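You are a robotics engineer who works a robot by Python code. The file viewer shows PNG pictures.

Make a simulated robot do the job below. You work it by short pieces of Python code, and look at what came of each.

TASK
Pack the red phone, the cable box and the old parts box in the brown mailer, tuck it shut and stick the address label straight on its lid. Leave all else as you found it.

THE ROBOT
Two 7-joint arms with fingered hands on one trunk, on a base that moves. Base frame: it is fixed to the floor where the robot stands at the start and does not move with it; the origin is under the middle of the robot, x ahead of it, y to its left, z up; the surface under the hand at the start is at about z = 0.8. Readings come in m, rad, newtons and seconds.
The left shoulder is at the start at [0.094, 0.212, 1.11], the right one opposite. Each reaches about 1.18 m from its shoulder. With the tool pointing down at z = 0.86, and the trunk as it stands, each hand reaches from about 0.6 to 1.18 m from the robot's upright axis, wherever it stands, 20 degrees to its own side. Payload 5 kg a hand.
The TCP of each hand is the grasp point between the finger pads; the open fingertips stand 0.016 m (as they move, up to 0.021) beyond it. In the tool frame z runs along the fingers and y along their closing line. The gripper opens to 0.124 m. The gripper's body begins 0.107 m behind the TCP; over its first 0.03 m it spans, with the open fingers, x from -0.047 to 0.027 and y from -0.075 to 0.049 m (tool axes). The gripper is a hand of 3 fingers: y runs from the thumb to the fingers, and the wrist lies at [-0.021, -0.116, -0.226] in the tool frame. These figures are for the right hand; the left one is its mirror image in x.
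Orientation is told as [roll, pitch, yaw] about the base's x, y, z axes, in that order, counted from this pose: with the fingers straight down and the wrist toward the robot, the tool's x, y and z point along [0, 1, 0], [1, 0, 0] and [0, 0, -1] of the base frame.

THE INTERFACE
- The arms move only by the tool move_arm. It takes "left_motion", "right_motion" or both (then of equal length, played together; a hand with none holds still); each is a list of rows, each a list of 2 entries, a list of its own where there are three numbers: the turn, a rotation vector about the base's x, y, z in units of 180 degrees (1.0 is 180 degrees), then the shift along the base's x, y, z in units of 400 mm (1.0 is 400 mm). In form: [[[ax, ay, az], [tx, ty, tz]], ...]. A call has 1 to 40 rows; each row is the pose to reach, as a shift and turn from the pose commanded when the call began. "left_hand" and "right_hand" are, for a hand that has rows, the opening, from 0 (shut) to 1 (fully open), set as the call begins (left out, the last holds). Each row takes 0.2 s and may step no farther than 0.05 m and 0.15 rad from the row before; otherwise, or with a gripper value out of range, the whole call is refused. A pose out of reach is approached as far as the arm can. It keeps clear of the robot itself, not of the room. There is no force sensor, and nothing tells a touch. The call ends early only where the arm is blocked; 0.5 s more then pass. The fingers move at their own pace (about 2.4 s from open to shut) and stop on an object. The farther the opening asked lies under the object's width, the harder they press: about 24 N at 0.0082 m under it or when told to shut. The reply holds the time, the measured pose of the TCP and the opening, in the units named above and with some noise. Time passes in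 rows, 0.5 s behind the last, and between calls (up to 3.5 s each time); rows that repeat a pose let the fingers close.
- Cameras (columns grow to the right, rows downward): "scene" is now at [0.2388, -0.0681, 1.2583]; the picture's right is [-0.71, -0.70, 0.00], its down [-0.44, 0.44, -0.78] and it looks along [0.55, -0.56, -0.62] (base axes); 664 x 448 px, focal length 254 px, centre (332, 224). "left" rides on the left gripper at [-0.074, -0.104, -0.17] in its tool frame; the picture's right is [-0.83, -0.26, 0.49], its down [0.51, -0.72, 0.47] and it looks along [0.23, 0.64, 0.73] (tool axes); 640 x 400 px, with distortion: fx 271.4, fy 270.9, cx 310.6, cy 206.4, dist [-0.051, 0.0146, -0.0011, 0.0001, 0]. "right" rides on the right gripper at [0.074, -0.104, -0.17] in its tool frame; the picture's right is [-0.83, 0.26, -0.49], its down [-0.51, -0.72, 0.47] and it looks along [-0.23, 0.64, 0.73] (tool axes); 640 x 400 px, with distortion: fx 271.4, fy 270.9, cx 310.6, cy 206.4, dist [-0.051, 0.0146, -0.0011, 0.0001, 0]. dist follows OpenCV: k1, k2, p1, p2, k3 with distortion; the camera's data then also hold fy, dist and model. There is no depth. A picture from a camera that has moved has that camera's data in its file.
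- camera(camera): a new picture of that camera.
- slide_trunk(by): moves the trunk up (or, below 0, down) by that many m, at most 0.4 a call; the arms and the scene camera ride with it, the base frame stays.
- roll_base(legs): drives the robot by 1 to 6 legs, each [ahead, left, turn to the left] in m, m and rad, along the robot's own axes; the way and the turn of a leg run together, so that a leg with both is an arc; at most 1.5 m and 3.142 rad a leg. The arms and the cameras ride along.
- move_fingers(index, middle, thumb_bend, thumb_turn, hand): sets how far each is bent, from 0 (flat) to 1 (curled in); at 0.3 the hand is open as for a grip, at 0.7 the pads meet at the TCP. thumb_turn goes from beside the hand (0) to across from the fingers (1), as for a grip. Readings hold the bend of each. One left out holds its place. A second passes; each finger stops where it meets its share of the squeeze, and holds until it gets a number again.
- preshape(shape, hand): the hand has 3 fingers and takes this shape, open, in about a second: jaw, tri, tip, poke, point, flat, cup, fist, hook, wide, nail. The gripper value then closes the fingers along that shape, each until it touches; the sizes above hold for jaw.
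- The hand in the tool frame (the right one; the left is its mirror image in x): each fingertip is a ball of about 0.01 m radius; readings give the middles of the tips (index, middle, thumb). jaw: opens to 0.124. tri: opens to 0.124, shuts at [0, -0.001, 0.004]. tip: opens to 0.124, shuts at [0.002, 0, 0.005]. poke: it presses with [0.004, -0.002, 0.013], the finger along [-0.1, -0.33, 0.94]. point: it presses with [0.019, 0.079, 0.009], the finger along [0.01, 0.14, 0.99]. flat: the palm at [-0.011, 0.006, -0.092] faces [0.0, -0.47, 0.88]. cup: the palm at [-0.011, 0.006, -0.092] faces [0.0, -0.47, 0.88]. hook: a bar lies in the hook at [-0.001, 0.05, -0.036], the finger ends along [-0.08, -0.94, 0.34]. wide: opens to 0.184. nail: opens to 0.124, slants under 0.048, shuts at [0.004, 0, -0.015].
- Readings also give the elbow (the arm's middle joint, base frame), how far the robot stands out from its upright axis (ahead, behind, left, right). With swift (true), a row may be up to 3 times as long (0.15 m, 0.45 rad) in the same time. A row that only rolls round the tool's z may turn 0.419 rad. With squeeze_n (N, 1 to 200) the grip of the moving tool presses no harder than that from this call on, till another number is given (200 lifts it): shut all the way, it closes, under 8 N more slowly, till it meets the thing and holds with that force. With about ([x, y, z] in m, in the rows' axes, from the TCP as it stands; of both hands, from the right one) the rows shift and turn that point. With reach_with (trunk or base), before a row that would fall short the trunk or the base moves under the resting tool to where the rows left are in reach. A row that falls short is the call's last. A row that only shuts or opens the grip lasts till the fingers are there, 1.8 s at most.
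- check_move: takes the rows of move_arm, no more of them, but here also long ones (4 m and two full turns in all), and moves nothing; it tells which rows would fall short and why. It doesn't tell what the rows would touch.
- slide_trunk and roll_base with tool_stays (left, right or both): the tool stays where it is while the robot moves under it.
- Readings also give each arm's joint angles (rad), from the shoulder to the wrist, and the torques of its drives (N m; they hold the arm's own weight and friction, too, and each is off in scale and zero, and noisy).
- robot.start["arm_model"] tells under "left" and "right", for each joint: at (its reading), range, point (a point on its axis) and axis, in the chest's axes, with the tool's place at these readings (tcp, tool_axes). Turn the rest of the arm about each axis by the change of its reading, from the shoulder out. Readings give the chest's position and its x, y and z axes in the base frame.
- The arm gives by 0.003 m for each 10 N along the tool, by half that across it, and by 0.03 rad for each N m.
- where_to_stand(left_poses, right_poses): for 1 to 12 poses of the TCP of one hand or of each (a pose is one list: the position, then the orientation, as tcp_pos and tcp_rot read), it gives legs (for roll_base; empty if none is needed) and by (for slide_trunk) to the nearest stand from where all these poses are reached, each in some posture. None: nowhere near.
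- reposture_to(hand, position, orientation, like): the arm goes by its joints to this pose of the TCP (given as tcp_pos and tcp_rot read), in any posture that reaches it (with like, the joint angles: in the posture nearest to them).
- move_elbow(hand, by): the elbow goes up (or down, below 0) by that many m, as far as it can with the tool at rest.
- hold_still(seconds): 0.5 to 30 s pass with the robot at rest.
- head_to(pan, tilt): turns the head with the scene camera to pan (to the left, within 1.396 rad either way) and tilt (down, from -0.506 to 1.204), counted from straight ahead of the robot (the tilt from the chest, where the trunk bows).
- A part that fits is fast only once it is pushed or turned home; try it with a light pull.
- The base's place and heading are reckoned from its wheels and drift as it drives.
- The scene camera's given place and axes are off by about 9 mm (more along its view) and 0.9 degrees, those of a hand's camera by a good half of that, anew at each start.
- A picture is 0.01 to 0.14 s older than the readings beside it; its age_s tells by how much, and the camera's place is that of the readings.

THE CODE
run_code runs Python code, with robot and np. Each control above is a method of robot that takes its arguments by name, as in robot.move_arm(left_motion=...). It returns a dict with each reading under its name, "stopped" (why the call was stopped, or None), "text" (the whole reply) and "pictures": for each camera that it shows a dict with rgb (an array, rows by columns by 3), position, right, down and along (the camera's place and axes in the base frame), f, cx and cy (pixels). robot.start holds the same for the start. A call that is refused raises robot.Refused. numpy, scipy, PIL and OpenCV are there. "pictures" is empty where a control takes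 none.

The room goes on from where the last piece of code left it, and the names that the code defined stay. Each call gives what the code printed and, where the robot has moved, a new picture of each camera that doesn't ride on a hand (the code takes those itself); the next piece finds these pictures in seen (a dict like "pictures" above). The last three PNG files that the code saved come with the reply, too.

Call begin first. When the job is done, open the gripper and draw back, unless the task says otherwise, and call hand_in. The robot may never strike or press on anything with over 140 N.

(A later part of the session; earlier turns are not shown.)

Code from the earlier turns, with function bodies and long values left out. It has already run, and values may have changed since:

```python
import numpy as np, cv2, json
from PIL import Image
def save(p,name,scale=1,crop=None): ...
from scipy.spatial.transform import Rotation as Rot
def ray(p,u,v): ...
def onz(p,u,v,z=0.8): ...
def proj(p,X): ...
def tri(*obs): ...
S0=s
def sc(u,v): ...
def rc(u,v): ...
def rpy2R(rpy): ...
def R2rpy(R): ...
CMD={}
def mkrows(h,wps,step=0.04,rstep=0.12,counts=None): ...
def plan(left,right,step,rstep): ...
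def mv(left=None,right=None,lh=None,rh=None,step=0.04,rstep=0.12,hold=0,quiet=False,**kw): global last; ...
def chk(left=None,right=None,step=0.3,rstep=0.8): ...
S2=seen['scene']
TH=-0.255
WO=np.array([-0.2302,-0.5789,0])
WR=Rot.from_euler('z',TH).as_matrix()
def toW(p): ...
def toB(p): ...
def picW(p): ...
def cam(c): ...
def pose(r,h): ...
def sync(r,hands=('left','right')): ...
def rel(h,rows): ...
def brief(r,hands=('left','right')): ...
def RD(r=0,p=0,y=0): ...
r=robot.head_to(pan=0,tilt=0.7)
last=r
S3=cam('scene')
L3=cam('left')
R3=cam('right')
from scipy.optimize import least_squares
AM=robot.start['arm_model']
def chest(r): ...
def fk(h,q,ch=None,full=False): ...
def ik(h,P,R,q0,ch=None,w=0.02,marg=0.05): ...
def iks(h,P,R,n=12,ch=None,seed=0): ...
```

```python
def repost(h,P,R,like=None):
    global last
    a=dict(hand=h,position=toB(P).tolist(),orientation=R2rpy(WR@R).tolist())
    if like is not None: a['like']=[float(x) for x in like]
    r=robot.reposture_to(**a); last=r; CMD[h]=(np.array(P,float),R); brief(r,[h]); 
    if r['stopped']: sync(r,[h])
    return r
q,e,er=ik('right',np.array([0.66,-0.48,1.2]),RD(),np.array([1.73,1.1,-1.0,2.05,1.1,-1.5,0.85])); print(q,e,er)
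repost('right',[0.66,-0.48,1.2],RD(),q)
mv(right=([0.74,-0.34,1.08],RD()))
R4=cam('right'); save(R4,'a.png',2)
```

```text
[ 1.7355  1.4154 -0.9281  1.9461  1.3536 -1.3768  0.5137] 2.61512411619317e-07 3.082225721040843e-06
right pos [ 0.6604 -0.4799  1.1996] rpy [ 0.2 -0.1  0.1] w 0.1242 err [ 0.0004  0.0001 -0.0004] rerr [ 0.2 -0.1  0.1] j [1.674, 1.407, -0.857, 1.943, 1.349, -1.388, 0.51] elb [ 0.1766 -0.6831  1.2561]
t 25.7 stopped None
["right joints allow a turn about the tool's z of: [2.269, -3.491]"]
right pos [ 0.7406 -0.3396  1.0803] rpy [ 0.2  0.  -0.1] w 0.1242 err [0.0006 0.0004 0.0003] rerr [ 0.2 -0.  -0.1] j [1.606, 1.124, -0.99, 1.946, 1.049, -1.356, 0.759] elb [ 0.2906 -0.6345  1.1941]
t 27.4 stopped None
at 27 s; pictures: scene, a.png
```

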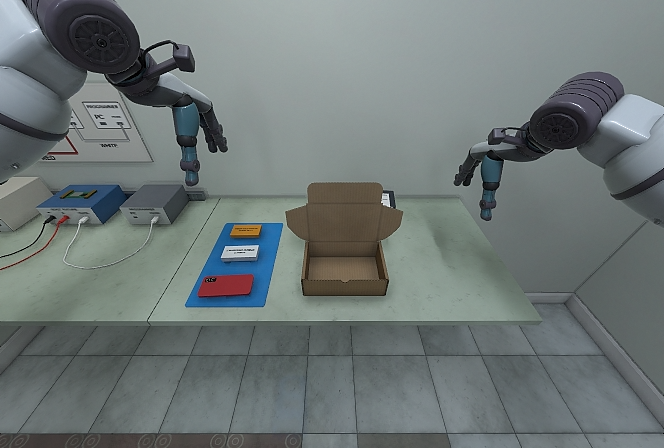

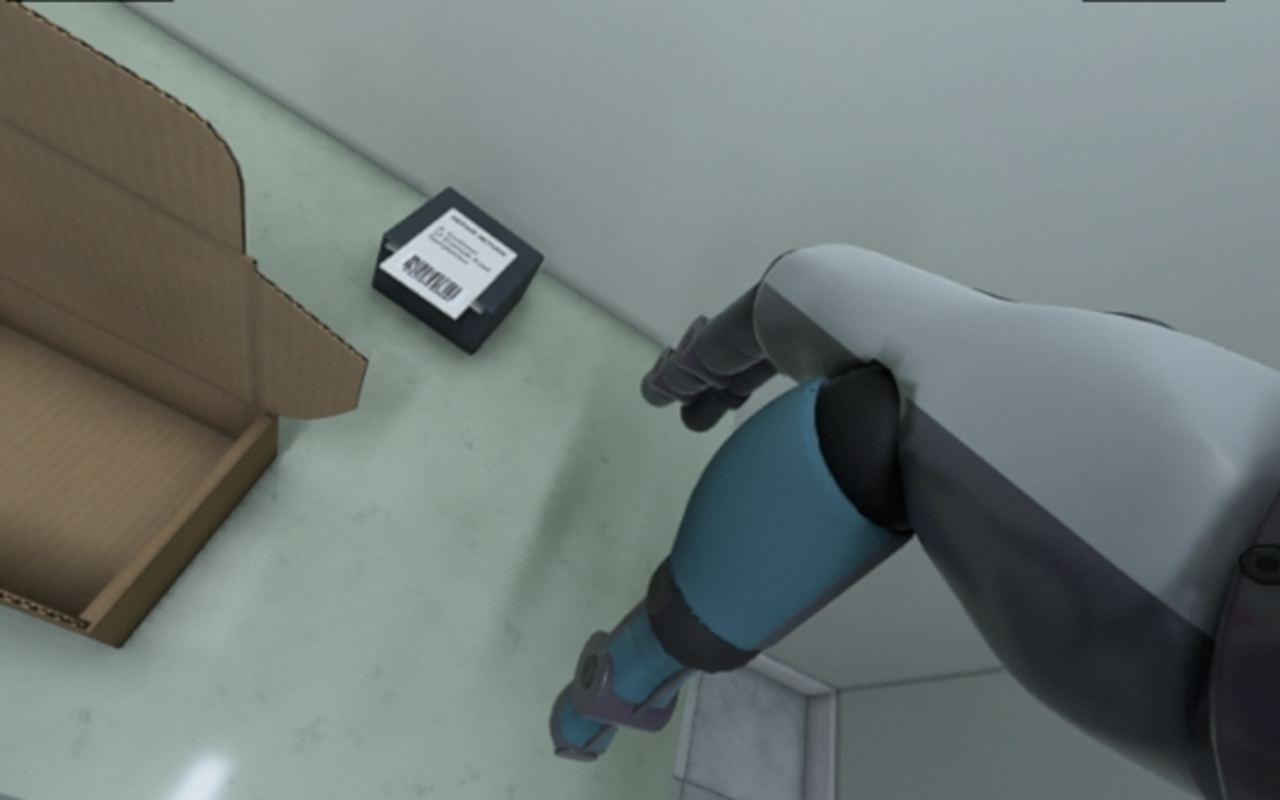

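```python
def a3(u,v): return (S3,150+u/4,160+v/4)
def l3(u,v): return (L3,400+u/4,20+v/4)
def r3(u,v): return (R3,u/5,v/5)
def r4(u,v): return (R4,u/2,v/2)
print('FL top',tri(a3(605,478),l3(515,1156)))
print('FR top',tri(a3(956,478),r4(86,633)))
print('FR bot',tri(a3(942,543),r4(121,647)))
print('BL top',tri(a3(622,328),l3(257,831)))
print('BR top',tri(a3(922,328),r4(277,416),r3(287,371)))
print('BR bot',tri(r4(277,453),r3(314,502)))
print('Lflap tip',tri(a3(542,209),l3(108,764)))
print('Rflap tip',tri(a3(1013,209),r4(368,360),r3(358,183)))
print('Rflap tip2',tri(a3(1001,264),r4(357,406),r3(380,310)))
print('lid TL',tri(a3(626,178),l3(262,631)))
print('lid TR',tri(a3(929,178),r4(255,260),l3(935,253)))
print('label BL',tri(l3(333,240),r4(452,208),r3(705,151)))
print('label BR',tri(l3(478,163),r4(518,254),r3(829,243)))
print('label FL',tri(l3(467,358),r4(379,265),r3(528,211)))
print('label FR',tri(r4(456,320),r3(667,313)))
print('disp BL',tri(l3(271,243),r4(450,186),r3(710,120)))
print('disp BR',tri(l3(486,126),r4(544,259),r3(892,258)))
print('disp FR bot',tri(r4(473,354),r3(747,427)))
```

```text
FL top (array([0.6483, 0.0808, 0.8678]), [0.0023, 0.0023])
FR top (array([ 0.6536, -0.1558,  0.8618]), [0.0012, 0.0012])
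FR bot (array([ 0.6562, -0.1559,  0.7832]), [0.0028, 0.0028])
BL top (array([0.8005, 0.0819, 0.8623]), [0.0033, 0.0033])
BR top (array([ 0.8097, -0.1541,  0.8614]), [0.0069, 0.0008, 0.0071])
BR bot (array([ 0.8121, -0.1535,  0.7955]), [0.0009, 0.0009])
Lflap tip (array([0.8007, 0.1318, 0.9811]), [0.0031, 0.0031])
Rflap tip (array([ 0.8081, -0.2049,  0.9821]), [0.0062, 0.0011, 0.0056])
Rflap tip2 (array([ 0.8085, -0.2052,  0.9294]), [0.0063, 0.0012, 0.0055])
lid TL (array([0.801 , 0.0692, 1.0095]), [0.0037, 0.0037])
lid TR (array([ 0.8018, -0.1431,  1.0132]), [0.0057, 0.0034, 0.0035])
label BL (array([ 1.0798, -0.1478,  0.8759]), [0.0011, 0.0016, 0.0025])
label BR (array([ 1.0728, -0.2248,  0.8765]), [0.0024, 0.0012, 0.0024])
label FL (array([ 0.966 , -0.1371,  0.8736]), [0.003, 0.0015, 0.003])
label FR (array([ 0.9616, -0.2136,  0.8723]), [0.0016, 0.0016])
disp BL (array([ 1.1091, -0.13  ,  0.8727]), [0.0023, 0.0006, 0.0025])
disp BR (array([ 1.096 , -0.2481,  0.8729]), [0.0015, 0.0019, 0.0033])
disp FR bot (array([ 0.9955, -0.2371,  0.8008]), [0.0018, 0.0018])
at 27 s; pictures: none, as the robot has not moved
```

```python
V={'left':[L3],'right':[R3,R4]}
seq=[(([0.66,0.30,1.12],RD(0,0,-20)),([0.66,-0.33,1.12],RD(0,0,25))),
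     (([0.62,0.26,1.10],RD(0,15,-35)),([0.64,-0.30,1.10],RD(0,15,40))),
     (([0.66,0.22,1.14],RD(-15,20,-10)),([0.68,-0.27,1.14],RD(15,20,10))),
     (([0.70,0.33,1.06],RD(10,10,0)),([0.72,-0.38,1.06],RD(0,10,20))),
     (([0.76,0.30,1.08],RD(0,10,-45)),([0.78,-0.36,1.08],RD(0,10,50))),
     (([0.60,0.20,1.08],RD(0,0,0)),([0.60,-0.25,1.08],RD(0,0,0))),
     (([0.62,0.30,1.00],RD(0,0,10)),([0.62,-0.32,1.0],RD(0,0,15))),
     ]
for a,b in seq:
    r=mv(left=a,right=b,hold=2,quiet=True)
    if r['stopped']: break
    V['left'].append(cam('left')); V['right'].append(cam('right'))
brief(r)
def sheet(ps,name,cols=3,scale=0.75):
    ims=[cv2.resize(p['rgb'] if isinstance(p,dict) else p,None,fx=scale,fy=scale,interpolation=cv2.INTER_AREA if scale<1 else cv2.INTER_CUBIC) for p in ps]
    h=max(i.shape[0] for i in ims); w=max(i.shape[1] for i in ims); rows=-(-len(ims)//cols)
    o=np.zeros((rows*h,cols*w,3),np.uint8)
    for k,i in enumerate(ims): o[k//cols*h:k//cols*h+i.shape[0],k%cols*w:k%cols*w+i.shape[1]]=i
    Image.fromarray(o).save(name)
sheet(V['left'],'a.png'); sheet(V['right'],'b.png')
```

```text
["left joints allow a turn about the tool's z of: [3.491, -2.443]", "right joints allow a turn about the tool's z of: [2.793, -3.316]"]
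["left joints allow a turn about the tool's z of: [3.142, -2.793]", "right joints allow a turn about the tool's z of: [2.967, -2.967]"]
["left joints allow a turn about the tool's z of: [2.443, -2.618]", "right joints allow a turn about the tool's z of: [2.443, -2.094]"]
["left joints allow a turn about the tool's z of: [3.491, -2.443]", "right joints allow a turn about the tool's z of: [2.967, -2.967]"]
["left joints allow a turn about the tool's z of: [2.618, -3.316]", "right joints allow a turn about the tool's z of: [3.491, -2.269]"]
["left joints allow a turn about the tool's z of: [4.189, -1.745]", "right joints allow a turn about the tool's z of: [1.745, -4.014]"]
["left joints allow a turn about the tool's z of: [4.014, -1.745]", "right joints allow a turn about the tool's z of: [2.094, -3.665]"]
left pos [0.6204 0.298  0.9991] rpy [-0.3  0.1 10.1] w 0.1233 err [ 0.0004 -0.002  -0.0009] rerr [-0.3 -0.   0.1] j [1.435, 1.225, -1.035, 2.281, 0.836, -1.424, 1.18] elb [0.2325 0.6472 1.1761]
right pos [ 0.6218 -0.3199  1.0005] rpy [-0.2 -0.1 14.8] w 0.1242 err [0.0018 0.0001 0.0005] rerr [-0.1 -0.2 -0.2] j [1.438, 1.351, -1.049, 2.22, 1.072, -1.086, 0.668] elb [ 0.192  -0.6739  1.2107]
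t 39.6 stopped None
at 40 s; pictures: scene, a.png, b.png
```

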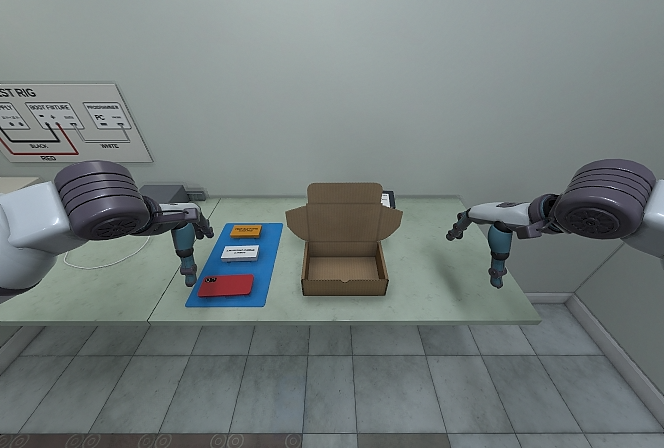

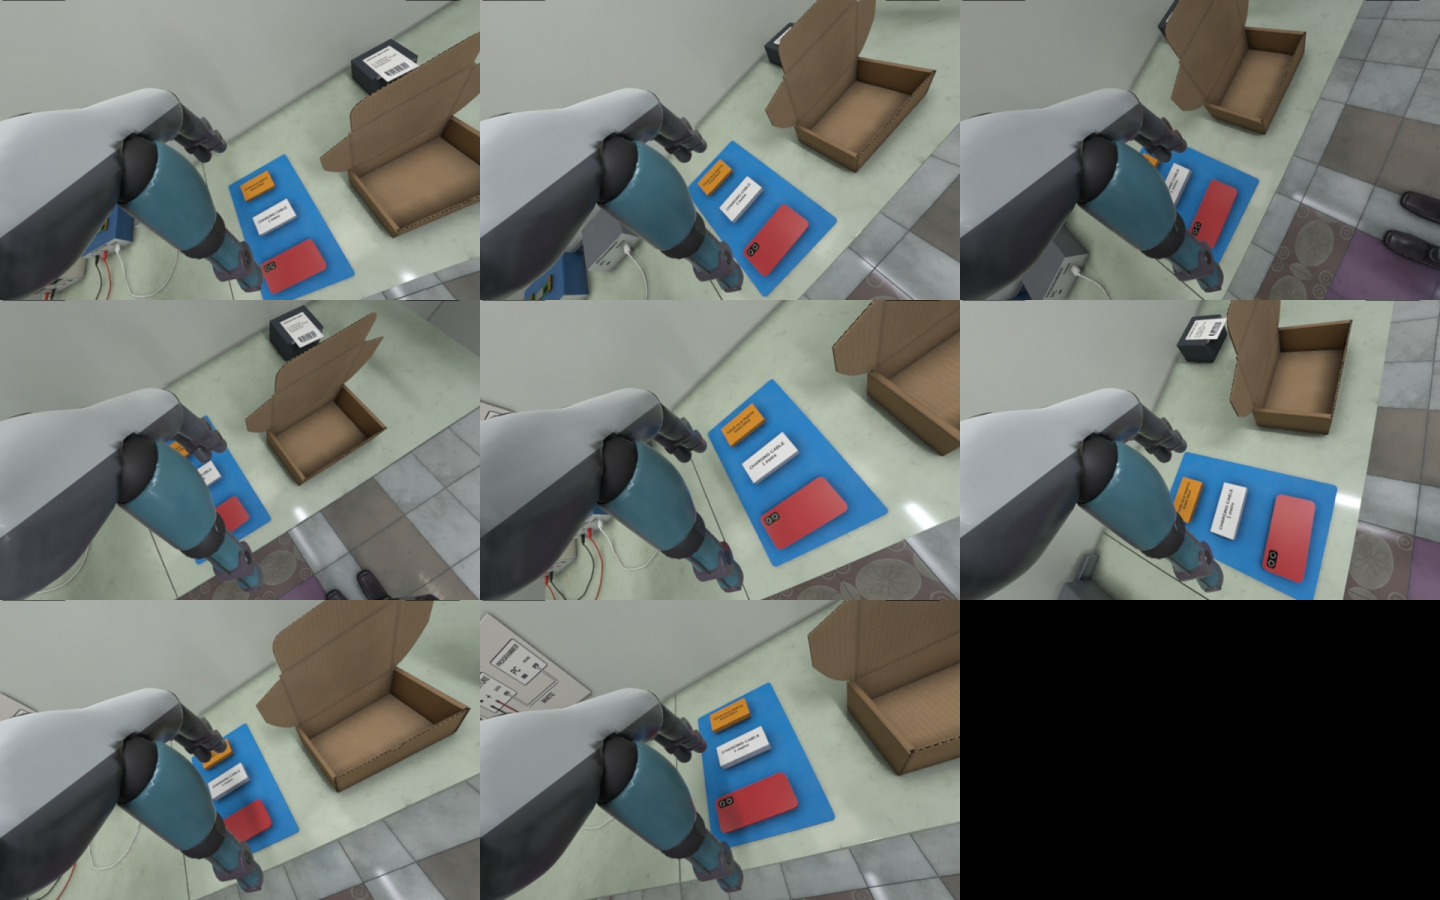

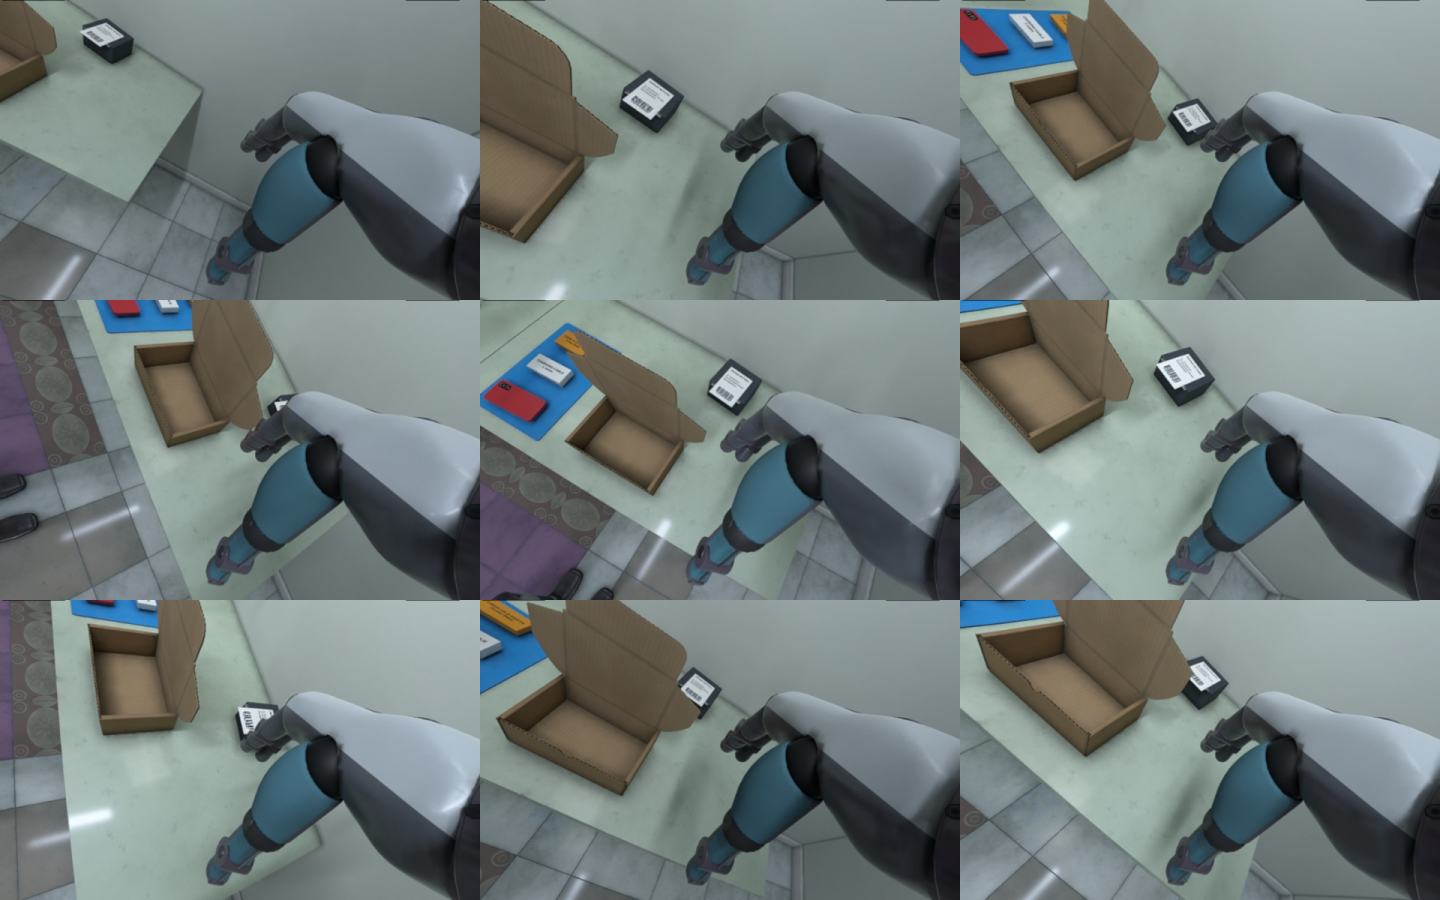

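```python
def classes(rgb):
    a=rgb.astype(float); R,G,B=a[...,0],a[...,1],a[...,2]; v=a.max(-1)
    c=np.zeros(R.shape,int)
    c[(G>R+2)&(G>B+7)&(v>85)]=1 # table
    c[(R>G+3)&(G>B+3)&(R>B*1.25)]=2 # brown
    c[(B>R+50)&(B>G+15)&(B>90)]=3 # blue
    c[(R>G*1.6)&(R>B*1.6)&(abs(G-B)<20)&(R>70)]=4 # red
    c[(R>G+20)&(G>B*2.0)&(R>115)]=5 # orange
    c[(a.min(-1)>160)&(G<B+6)&(v-a.min(-1)<30)]=6 # white
    c[(v<75)&(B>=R)&(c==0)]=7
    return c
PAL=np.array([[128,128,128],[0,200,0],[140,80,20],[0,0,255],[255,0,0],[255,160,0],[255,255,255],[0,0,0]],np.uint8)
sheet([PAL[classes(p['rgb'])] for p in [V['left'][0],V['left'][5],V['left'][7],V['right'][2],V['right'][4],V['right'][6],S3]],'a.png')
```

```text
at 40 s; pictures: a.png
```

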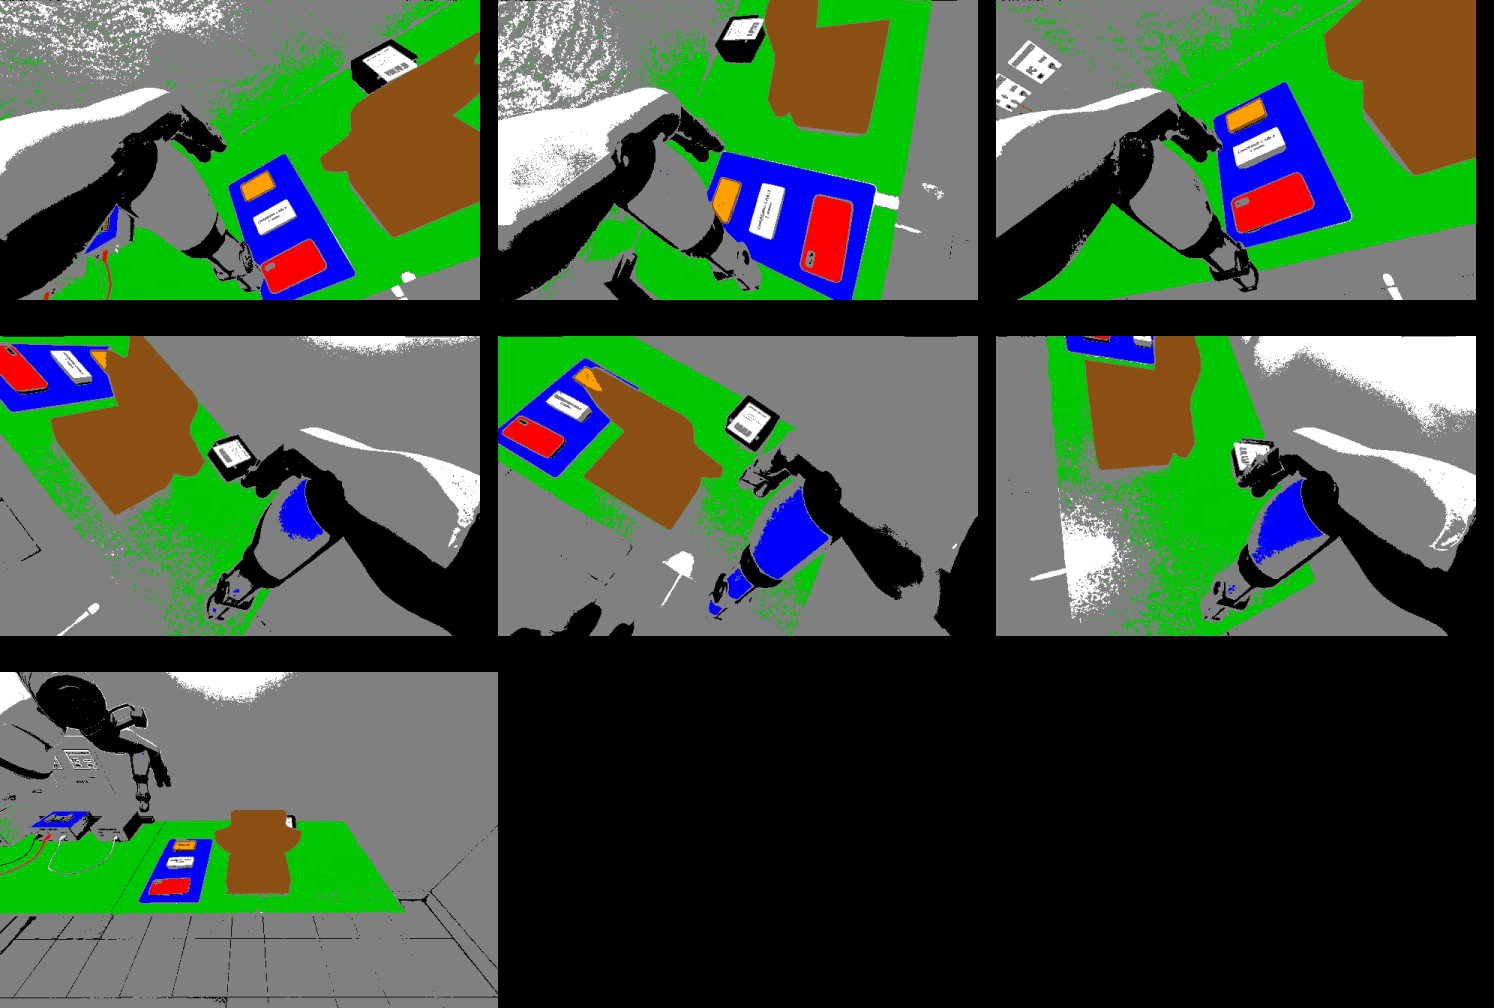

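```python
from scipy.ndimage import map_coordinates
def applycal(p,c):
    q=dict(p); M=np.stack([p['right'],p['down'],p['along']],1)
    q['position']=p['position']+M@c[:3]; M2=M@Rot.from_rotvec(c[3:6]).as_matrix()
    q['right'],q['down'],q['along']=M2.T
    return q
def boxpts(b):
    cx,cy,yaw,lx,ly,z0,z1=b; c,s=np.cos(yaw),np.sin(yaw)
    return np.array([[cx+c*i*lx/2-s*j*ly/2,cy+s*i*lx/2+c*j*ly/2,z] for z in(z0,z1) for i,j in((-1,-1),(1,-1),(1,1),(-1,1))])
FACES=[(0,3,2,1),(4,5,6,7),(0,1,5,4),(1,2,6,5),(2,3,7,6),(3,0,4,7)]
def sil(P,o):
    vis={}
    for f in FACES:
        n=np.cross(P[f[1]]-P[f[0]],P[f[2]]-P[f[1]]); v=n@(o-P[f[0]])>0
        for k in range(4): vis.setdefault(tuple(sorted((f[k],f[(k+1)%4]))),[]).append(v)
    return [e for e,v in vis.items() if v[0]!=v[1]]
def isin(name,col):
    R,G,B=col.T; v=col.max(1)
    blue=(B>R*1.7)&(B>G*1.15)&(B>50)
    tab=(G>R)&(G>B)&(v>80)&(G<R*1.3)
    brown=(R>G+2)&(R>B*1.2)
    if name=='mat': return blue,tab
    if name in('phone','cable','parts'): return ~blue,blue
    if name in('mailer','lid'): return brown,tab|blue|((G>=R)&(v>90))
    if name=='disp': return (v<80)&(B>=R),tab
    if name=='label': return (col.min(1)>140)&(G<B+8),(v<90)
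def findedge(p,name,X,X2,ctr,rng):
    uv=proj(p,np.array([X,X2,ctr])); t=uv[1]-uv[0]; t/=np.linalg.norm(t)+1e-12; n=np.array([-t[1],t[0]])
    if n@(uv[0]-uv[2])<0: n=-n
    H,W=p['rgb'].shape[:2]
    if (X-p['position'])@p['along']<0.05: return None
    s=np.arange(-rng-4,rng+4.01,0.25); pts=uv[0]+s[:,None]*n
    if pts.min()<4 or pts[:,0].max()>W-3 or pts[:,1].max()>H-3: return None
    if 'f32' not in p: p['f32']=p['rgb'].astype(np.float32)
    col=cv2.remap(p['f32'],(pts[:,0][None]-PIX).astype(np.float32),(pts[:,1][None]-PIX).astype(np.float32),cv2.INTER_LINEAR)[0]
    a,b=isin(name,col); best=None
    for i in range(14,len(s)-14):
        if a[i-12:i-7].all() and b[i+8:i+13].all():
            ci,co=col[i-10],col[i+10]; d=co-ci; w=(col[i-10:i+11]-ci)@d/(d@d)
            k=np.where((w[:-1]<0.5)&(w[1:]>=0.5))[0]
            if len(k)==0: continue
            k=k[-1]; sc_=s[i-10+k]+0.25*(0.5-w[k])/(w[k+1]-w[k])
            if abs(sc_-s[i])<0.3 and (best is None or abs(sc_)<abs(best)): best=sc_
    if best is None: return None
    return uv[0]+best*n,n
PIX=0.5
ZT=0.795
OB=dict(mat=[0.795,0.29,0,0.36,0.21],phone=[0.685,0.285,0,0.075,0.15,0.012],cable=[0.82,0.285,0,0.055,0.11,0.02],parts=[0.93,0.30,0,0.055,0.09,0.02],mailer=[0.729,-0.037,0,0.155,0.236,0.07],disp=[1.05,-0.184,-0.09,0.105,0.12,0.077])
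for n,uv in dict(m1=(141,590),m2=(460,590),m3=(533,253),m4=(303,253)).items(): print(n,onz(*a3(*uv),0.79))
for n,uv in dict(p1=(190,546),p2=(405,535),p3=(416,458),p4=(215,463),c1=(283,394),c2=(430,390),c3=(438,341),c4=(300,345),o1=(320,303),o2=(438,303),o3=(449,260),o4=(337,260)).items(): print(n,onz(*a3(*uv),0.805))
```

```text
m1 [0.6085 0.4096 0.79  ]
m2 [0.6096 0.1866 0.79  ]
m3 [0.9762 0.1913 0.79  ]
m4 [0.9751 0.4156 0.79  ]
p1 [0.6342 0.3807 0.805 ]
p2 [0.6441 0.2305 0.805 ]
p3 [0.7132 0.2393 0.805 ]
p4 [0.7076 0.3917 0.805 ]
c1 [0.7781 0.3637 0.805 ]
c2 [0.7831 0.2446 0.805 ]
c3 [0.8398 0.2507 0.805 ]
c4 [0.8344 0.3682 0.805 ]
o1 [0.8874 0.3676 0.805 ]
o2 [0.888  0.2615 0.805 ]
o3 [0.9477 0.2645 0.805 ]
o4 [0.9471 0.3702 0.805 ]
at 40 s; pictures: none, as the robot has not moved
```

```python
OB=dict(mat=[0.797,0.298,0,0.365,0.222,0.002],phone=[0.680,0.306,0.05,0.073,0.15,0.010],cable=[0.812,0.302,0.04,0.055,0.115,0.018],parts=[0.922,0.312,0,0.058,0.103,0.014],mailer=[0.729,-0.037,0,0.155,0.236,0.07],disp=[1.05,-0.184,-0.09,0.105,0.12,0.077],label=[1.02,-0.181,-0.09,0.112,0.077,0.08])
names=list(OB)
views=[('left',p) for p in V['left']]+[('right',p) for p in V['right']]+[('scene',S3)]
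CAL={k:np.zeros(6) for k in('left','right','scene')}; ZT=0.792
def box_of(n,ob,zt):
    o=ob[n]; z0=zt+(ob['mat'][5] if n in('phone','cable','parts') else 0)
    if n=='label': return [*o[:5],zt+o[5]-0.0003,zt+o[5]]
    return [*o[:5],z0,z0+o[5]]
def pack(): return np.r_[ZT,np.concatenate([OB[n] for n in names]),CAL['left'],CAL['right'],CAL['scene'],DV.ravel()]
def unpack(x):
    ob={n:x[1+6*i:7+6*i] for i,n in enumerate(names)}; k=1+6*len(names)
    return x[0],ob,dict(left=x[k:k+6],right=x[k+6:k+12],scene=x[k+12:k+18]),x[k+18:].reshape(-1,3)
DV=np.zeros((len(views),3))
def vcam(i,cal,dv): return applycal(views[i][1],cal[views[i][0]]+np.r_[0,0,0,dv[i]])
def gather(rng):
    obs=[]
    for i,(c,p) in enumerate(views):
        p.setdefault('f32',p['rgb'].astype(np.float32))
        q=vcam(i,CAL,DV); L=[]
        for n in names:
            P=boxpts(box_of(n,OB,ZT))
            for e in sil(P,q['position']):
                if n=='mailer' and e==(5,6): continue
                ln=np.linalg.norm(np.diff(proj(q,P[list(e)]),axis=0))
                if ln<6 or (n=='phone' and abs(e[0]-e[1])==4): continue
                for t in np.linspace(0.18,0.82,int(np.clip(ln/7,2,8))):
                    X=P[e[0]]*(1-t)+P[e[1]]*t
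                    f=findedge(q,n,X,X+0.01*(P[e[1]]-P[e[0]]),P.mean(0),rng)
                    if f: L.append((names.index(n),e[0],e[1],t,*f[0],*f[1]))
        obs.append(np.array(L))
    return obs
def resid(x,obs):
    zt,ob,cal,dv=unpack(x); PP=np.array([boxpts(box_of(n,ob,zt)) for n in names]); out=[]
    for i,o in enumerate(obs):
        if not len(o): continue
        k=o[:,0].astype(int); X=PP[k,o[:,1].astype(int)]*(1-o[:,3:4])+PP[k,o[:,2].astype(int)]*o[:,3:4]
        out.append(((proj(vcam(i,cal,dv),X)-o[:,4:6])*o[:,6:8]).sum(1))
    pri=[cal[c][:3]/0.005*0.7 for c in cal]+[cal[c][3:]/0.008*0.7 for c in cal]+[dv.ravel()/0.0012*0.7,[(ob['mat'][5]-0.002)/0.001]]
    return np.concatenate(out+pri)
for rng,fs in((9,2.5),(6,1.5),(4,0.8),(3,0.5)):
    obs=gather(rng); sol=least_squares(resid,pack(),args=(obs,),loss='soft_l1',f_scale=fs,x_scale=0.01,max_nfev=15)
    ZT,OB,CAL,DV=unpack(sol.x); print(rng,sum(map(len,obs)),np.median(abs(sol.fun)),np.std(sol.fun))
print(ZT); [print(n,OB[n]) for n in names]; [print(c,CAL[c]) for c in CAL]; print(DV.std(0))
```

```text
9 1713 0.19115530180312112 0.7713844197323668
6 1727 0.1632275755840528 0.5517297892322764
4 1735 0.14779048184581023 0.47644786583382603
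3 1739 0.13836044476408982 0.43955485028090463
0.8002457770098862
mat [0.789  0.2942 0.0105 0.3567 0.2174 0.0077]
phone [0.6722 0.3024 0.0724 0.0692 0.1463 0.0121]
cable [0.7962 0.2962 0.0554 0.0485 0.1092 0.0227]
parts [0.9073 0.3085 0.0213 0.053  0.1001 0.0175]
mailer [ 0.7244 -0.0359  0.0101  0.1506  0.2356  0.0728]
disp [ 1.0439 -0.1797 -0.0975  0.1075  0.1187  0.0732]
label [ 1.0134 -0.1767 -0.0936  0.1166  0.0772  0.0759]
left [ 0.0033  0.0008  0.0031 -0.     -0.0005 -0.0024]
right [-0.0019  0.0006 -0.0049 -0.0032 -0.0068  0.0013]
scene [ 0.0033  0.0002  0.0032  0.0088 -0.0028 -0.0012]
[0.0011 0.0015 0.001 ]
at 40 s; pictures: none, as the robot has not moved
```

```python
def draw(p,lines=(),pts=(),scale=3,crop=None,name='a.png',col=(255,255,0)):
    H,W=p['rgb'].shape[:2]; crop=crop or (0,0,W,H)
    im=cv2.resize(np.ascontiguousarray(p['rgb'][crop[1]:crop[3],crop[0]:crop[2]]),None,fx=scale,fy=scale,interpolation=cv2.INTER_CUBIC)
    def T(X): return ((proj(p,X)-np.array(crop[:2]))*scale-0.5)
    for L in lines:
        L=np.array(L,float); X=np.concatenate([np.linspace(L[i],L[i+1],8) for i in range(len(L)-1)])
        if ((X-p['position'])@p['along']).min()<0.03: continue
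        cv2.polylines(im,[(T(X)*16).astype(np.int32)],False,col,1,cv2.LINE_AA,4)
    for X in pts:
        u=T(np.array(X))[0]; cv2.circle(im,(int(u[0]*16),int(u[1]*16)),3*16,(255,0,255),1,cv2.LINE_AA,4)
    if name: Image.fromarray(im).save(name)
    return im
def boxlines(b):
    P=boxpts(b); return [P[[0,1,2,3,0]],P[[4,5,6,7,4]]]+[P[[i,i+4]] for i in range(4)]
def alllines(): return sum([boxlines(box_of(n,OB,ZT)) for n in names],[])
draw(vcam(7,CAL,DV),alllines(),scale=4,crop=(270,90,640,340),name='a.png')
draw(vcam(7,CAL,DV),[],scale=6,crop=(280,100,490,340),name='b.png')
draw(vcam(8+8,CAL,DV),alllines(),scale=4,crop=(0,0,370,230),name='c.png')
```

```text
at 40 s; pictures: a.png, b.png, c.png
```

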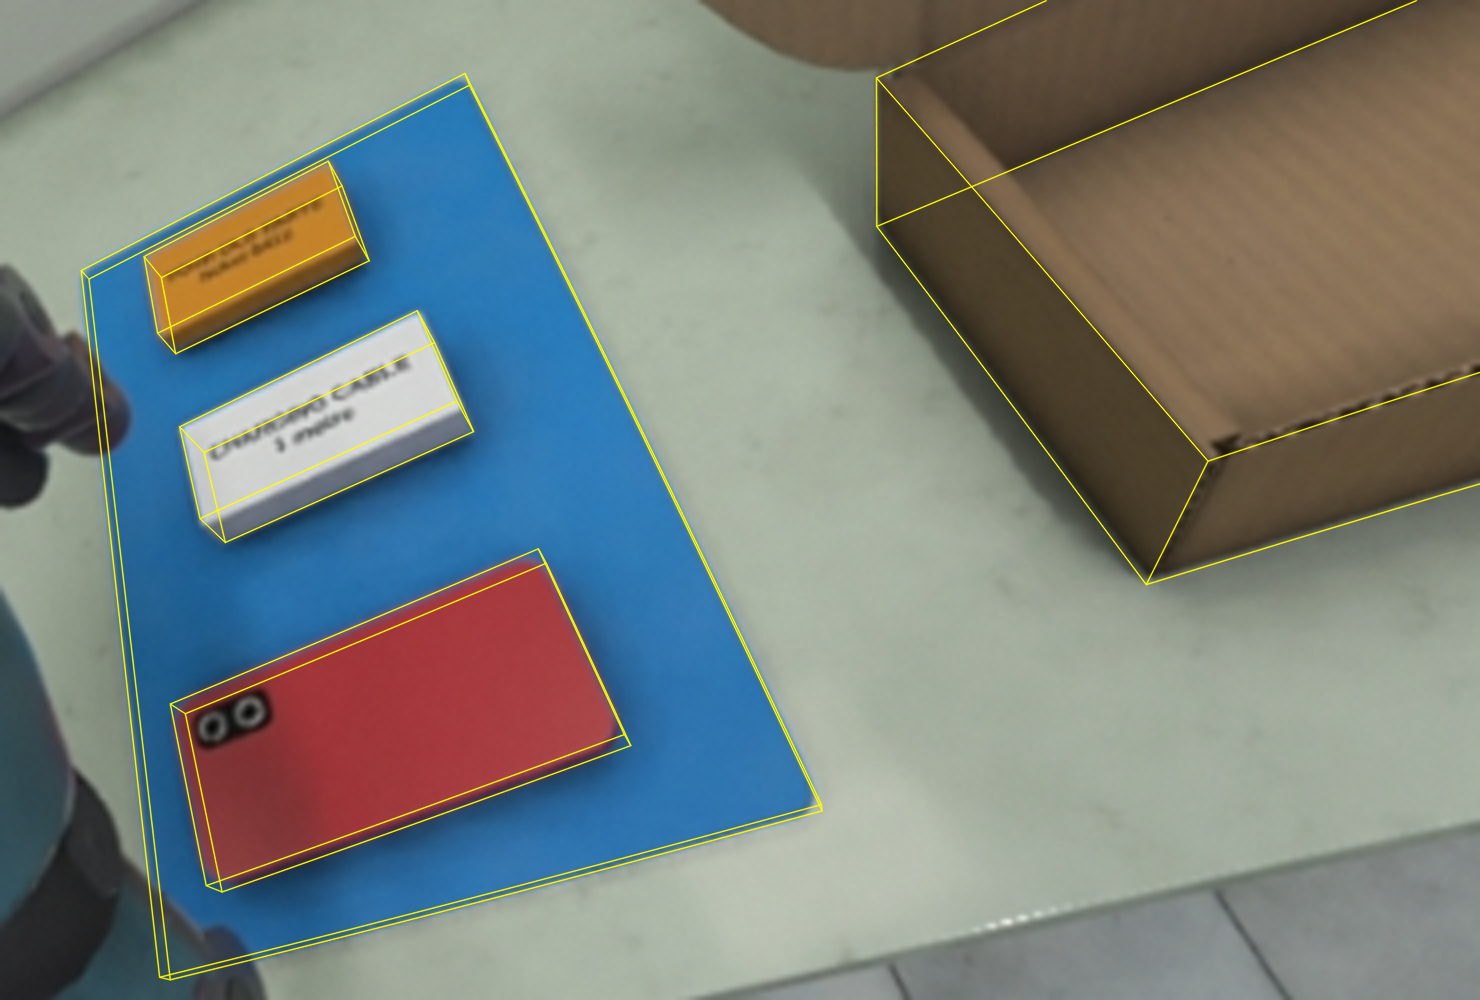

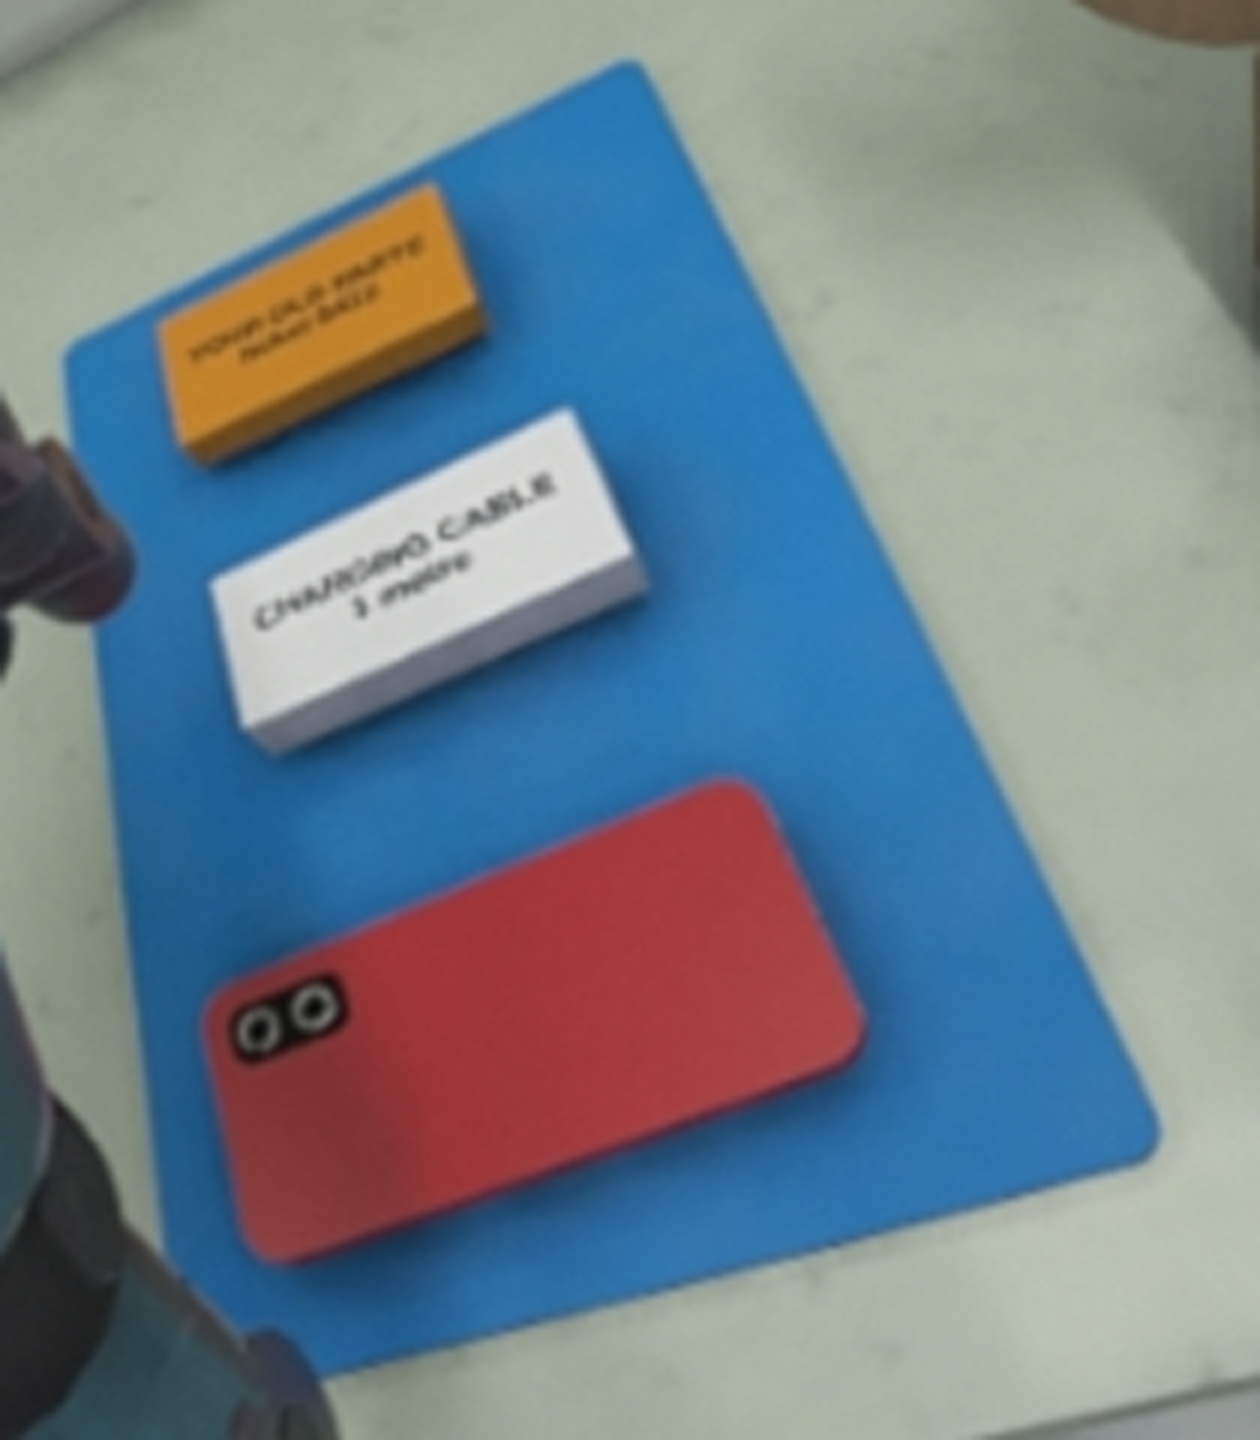

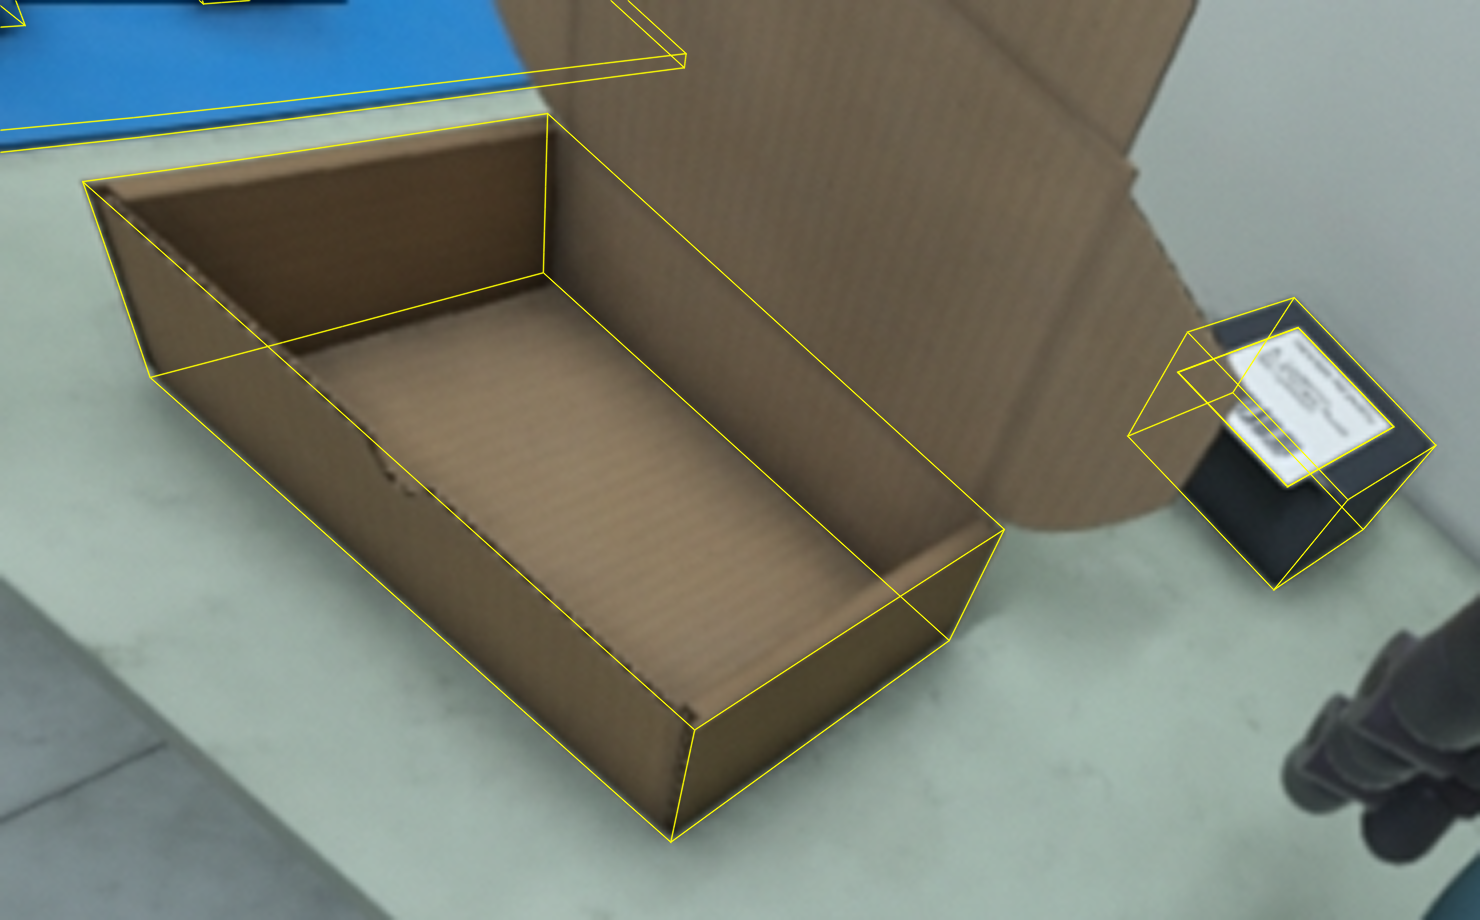

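```python
OB['z0']=np.array([0.0077,0.0077,0.0077,0,0,0]); 
allnames=names+['z0']
def box_of(n,ob,zt):
    o=ob[n]; z0=zt
    if n in('phone','cable','parts'): z0=zt+ob['z0'][('phone','cable','parts').index(n)]
    if n=='label': return [*o[:5],zt+o[5]-0.0003,zt+o[5]]
    return [*o[:5],z0,z0+o[5]]
def pack(): return np.r_[ZT,np.concatenate([OB[n] for n in allnames]),CAL['left'],CAL['right'],CAL['scene'],DV.ravel()]
def unpack(x):
    ob={n:x[1+6*i:7+6*i] for i,n in enumerate(allnames)}; k=1+6*len(allnames)
    return x[0],ob,dict(left=x[k:k+6],right=x[k+6:k+12],scene=x[k+12:k+18]),x[k+18:].reshape(-1,3)
res0=resid
def resid2(x,obs):
    zt,ob,cal,dv=unpack(x); return np.r_[res0(x,obs),ob['z0'][3:]*1000]
for rng,fs in((3,0.5),(3,0.5)):
    obs=gather(rng); sol=least_squares(resid2,pack(),args=(obs,),loss='soft_l1',f_scale=fs,x_scale=0.01,max_nfev=15)
    ZT,OB,CAL,DV=unpack(sol.x); print(rng,sum(map(len,obs)),np.median(abs(sol.fun)),np.std(sol.fun))
print(ZT); [print(n,OB[n]) for n in allnames]; [print(c,CAL[c]) for c in CAL]; print(DV.std(0))
draw(vcam(8+2,CAL,DV),[],scale=7,crop=(0,0,180,110),name='a.png')
draw(vcam(8+4,CAL,DV),[],scale=7,crop=(0,20,180,200),name='b.png')
```

```text
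3 1743 0.12163720186212217 0.3977417466861561
3 1736 0.12005826259912794 0.36885117028636105
0.800020682797019
mat [0.7908 0.2949 0.011  0.361  0.2203 0.0027]
phone [0.6723 0.3024 0.0722 0.0694 0.1467 0.0123]
cable [0.7951 0.2956 0.0531 0.0511 0.1095 0.0182]
parts [0.9073 0.3081 0.0202 0.0543 0.1004 0.0157]
mailer [ 0.7241 -0.0362  0.0094  0.1507  0.2355  0.0727]
disp [ 1.0436 -0.1801 -0.0982  0.1075  0.1187  0.0732]
label [ 1.0131 -0.1771 -0.0939  0.1167  0.0772  0.0759]
z0 [ 0.0062  0.0115  0.0085 -0.     -0.     -0.    ]
left [ 0.0037  0.0008  0.0031 -0.0001 -0.0005 -0.002 ]
right [-0.0029  0.0006 -0.0051 -0.004  -0.0051  0.0011]
scene [ 0.003   0.0004  0.0037  0.0084 -0.002  -0.0013]
[0.0011 0.0016 0.001 ]
at 40 s; pictures: a.png, b.png
```

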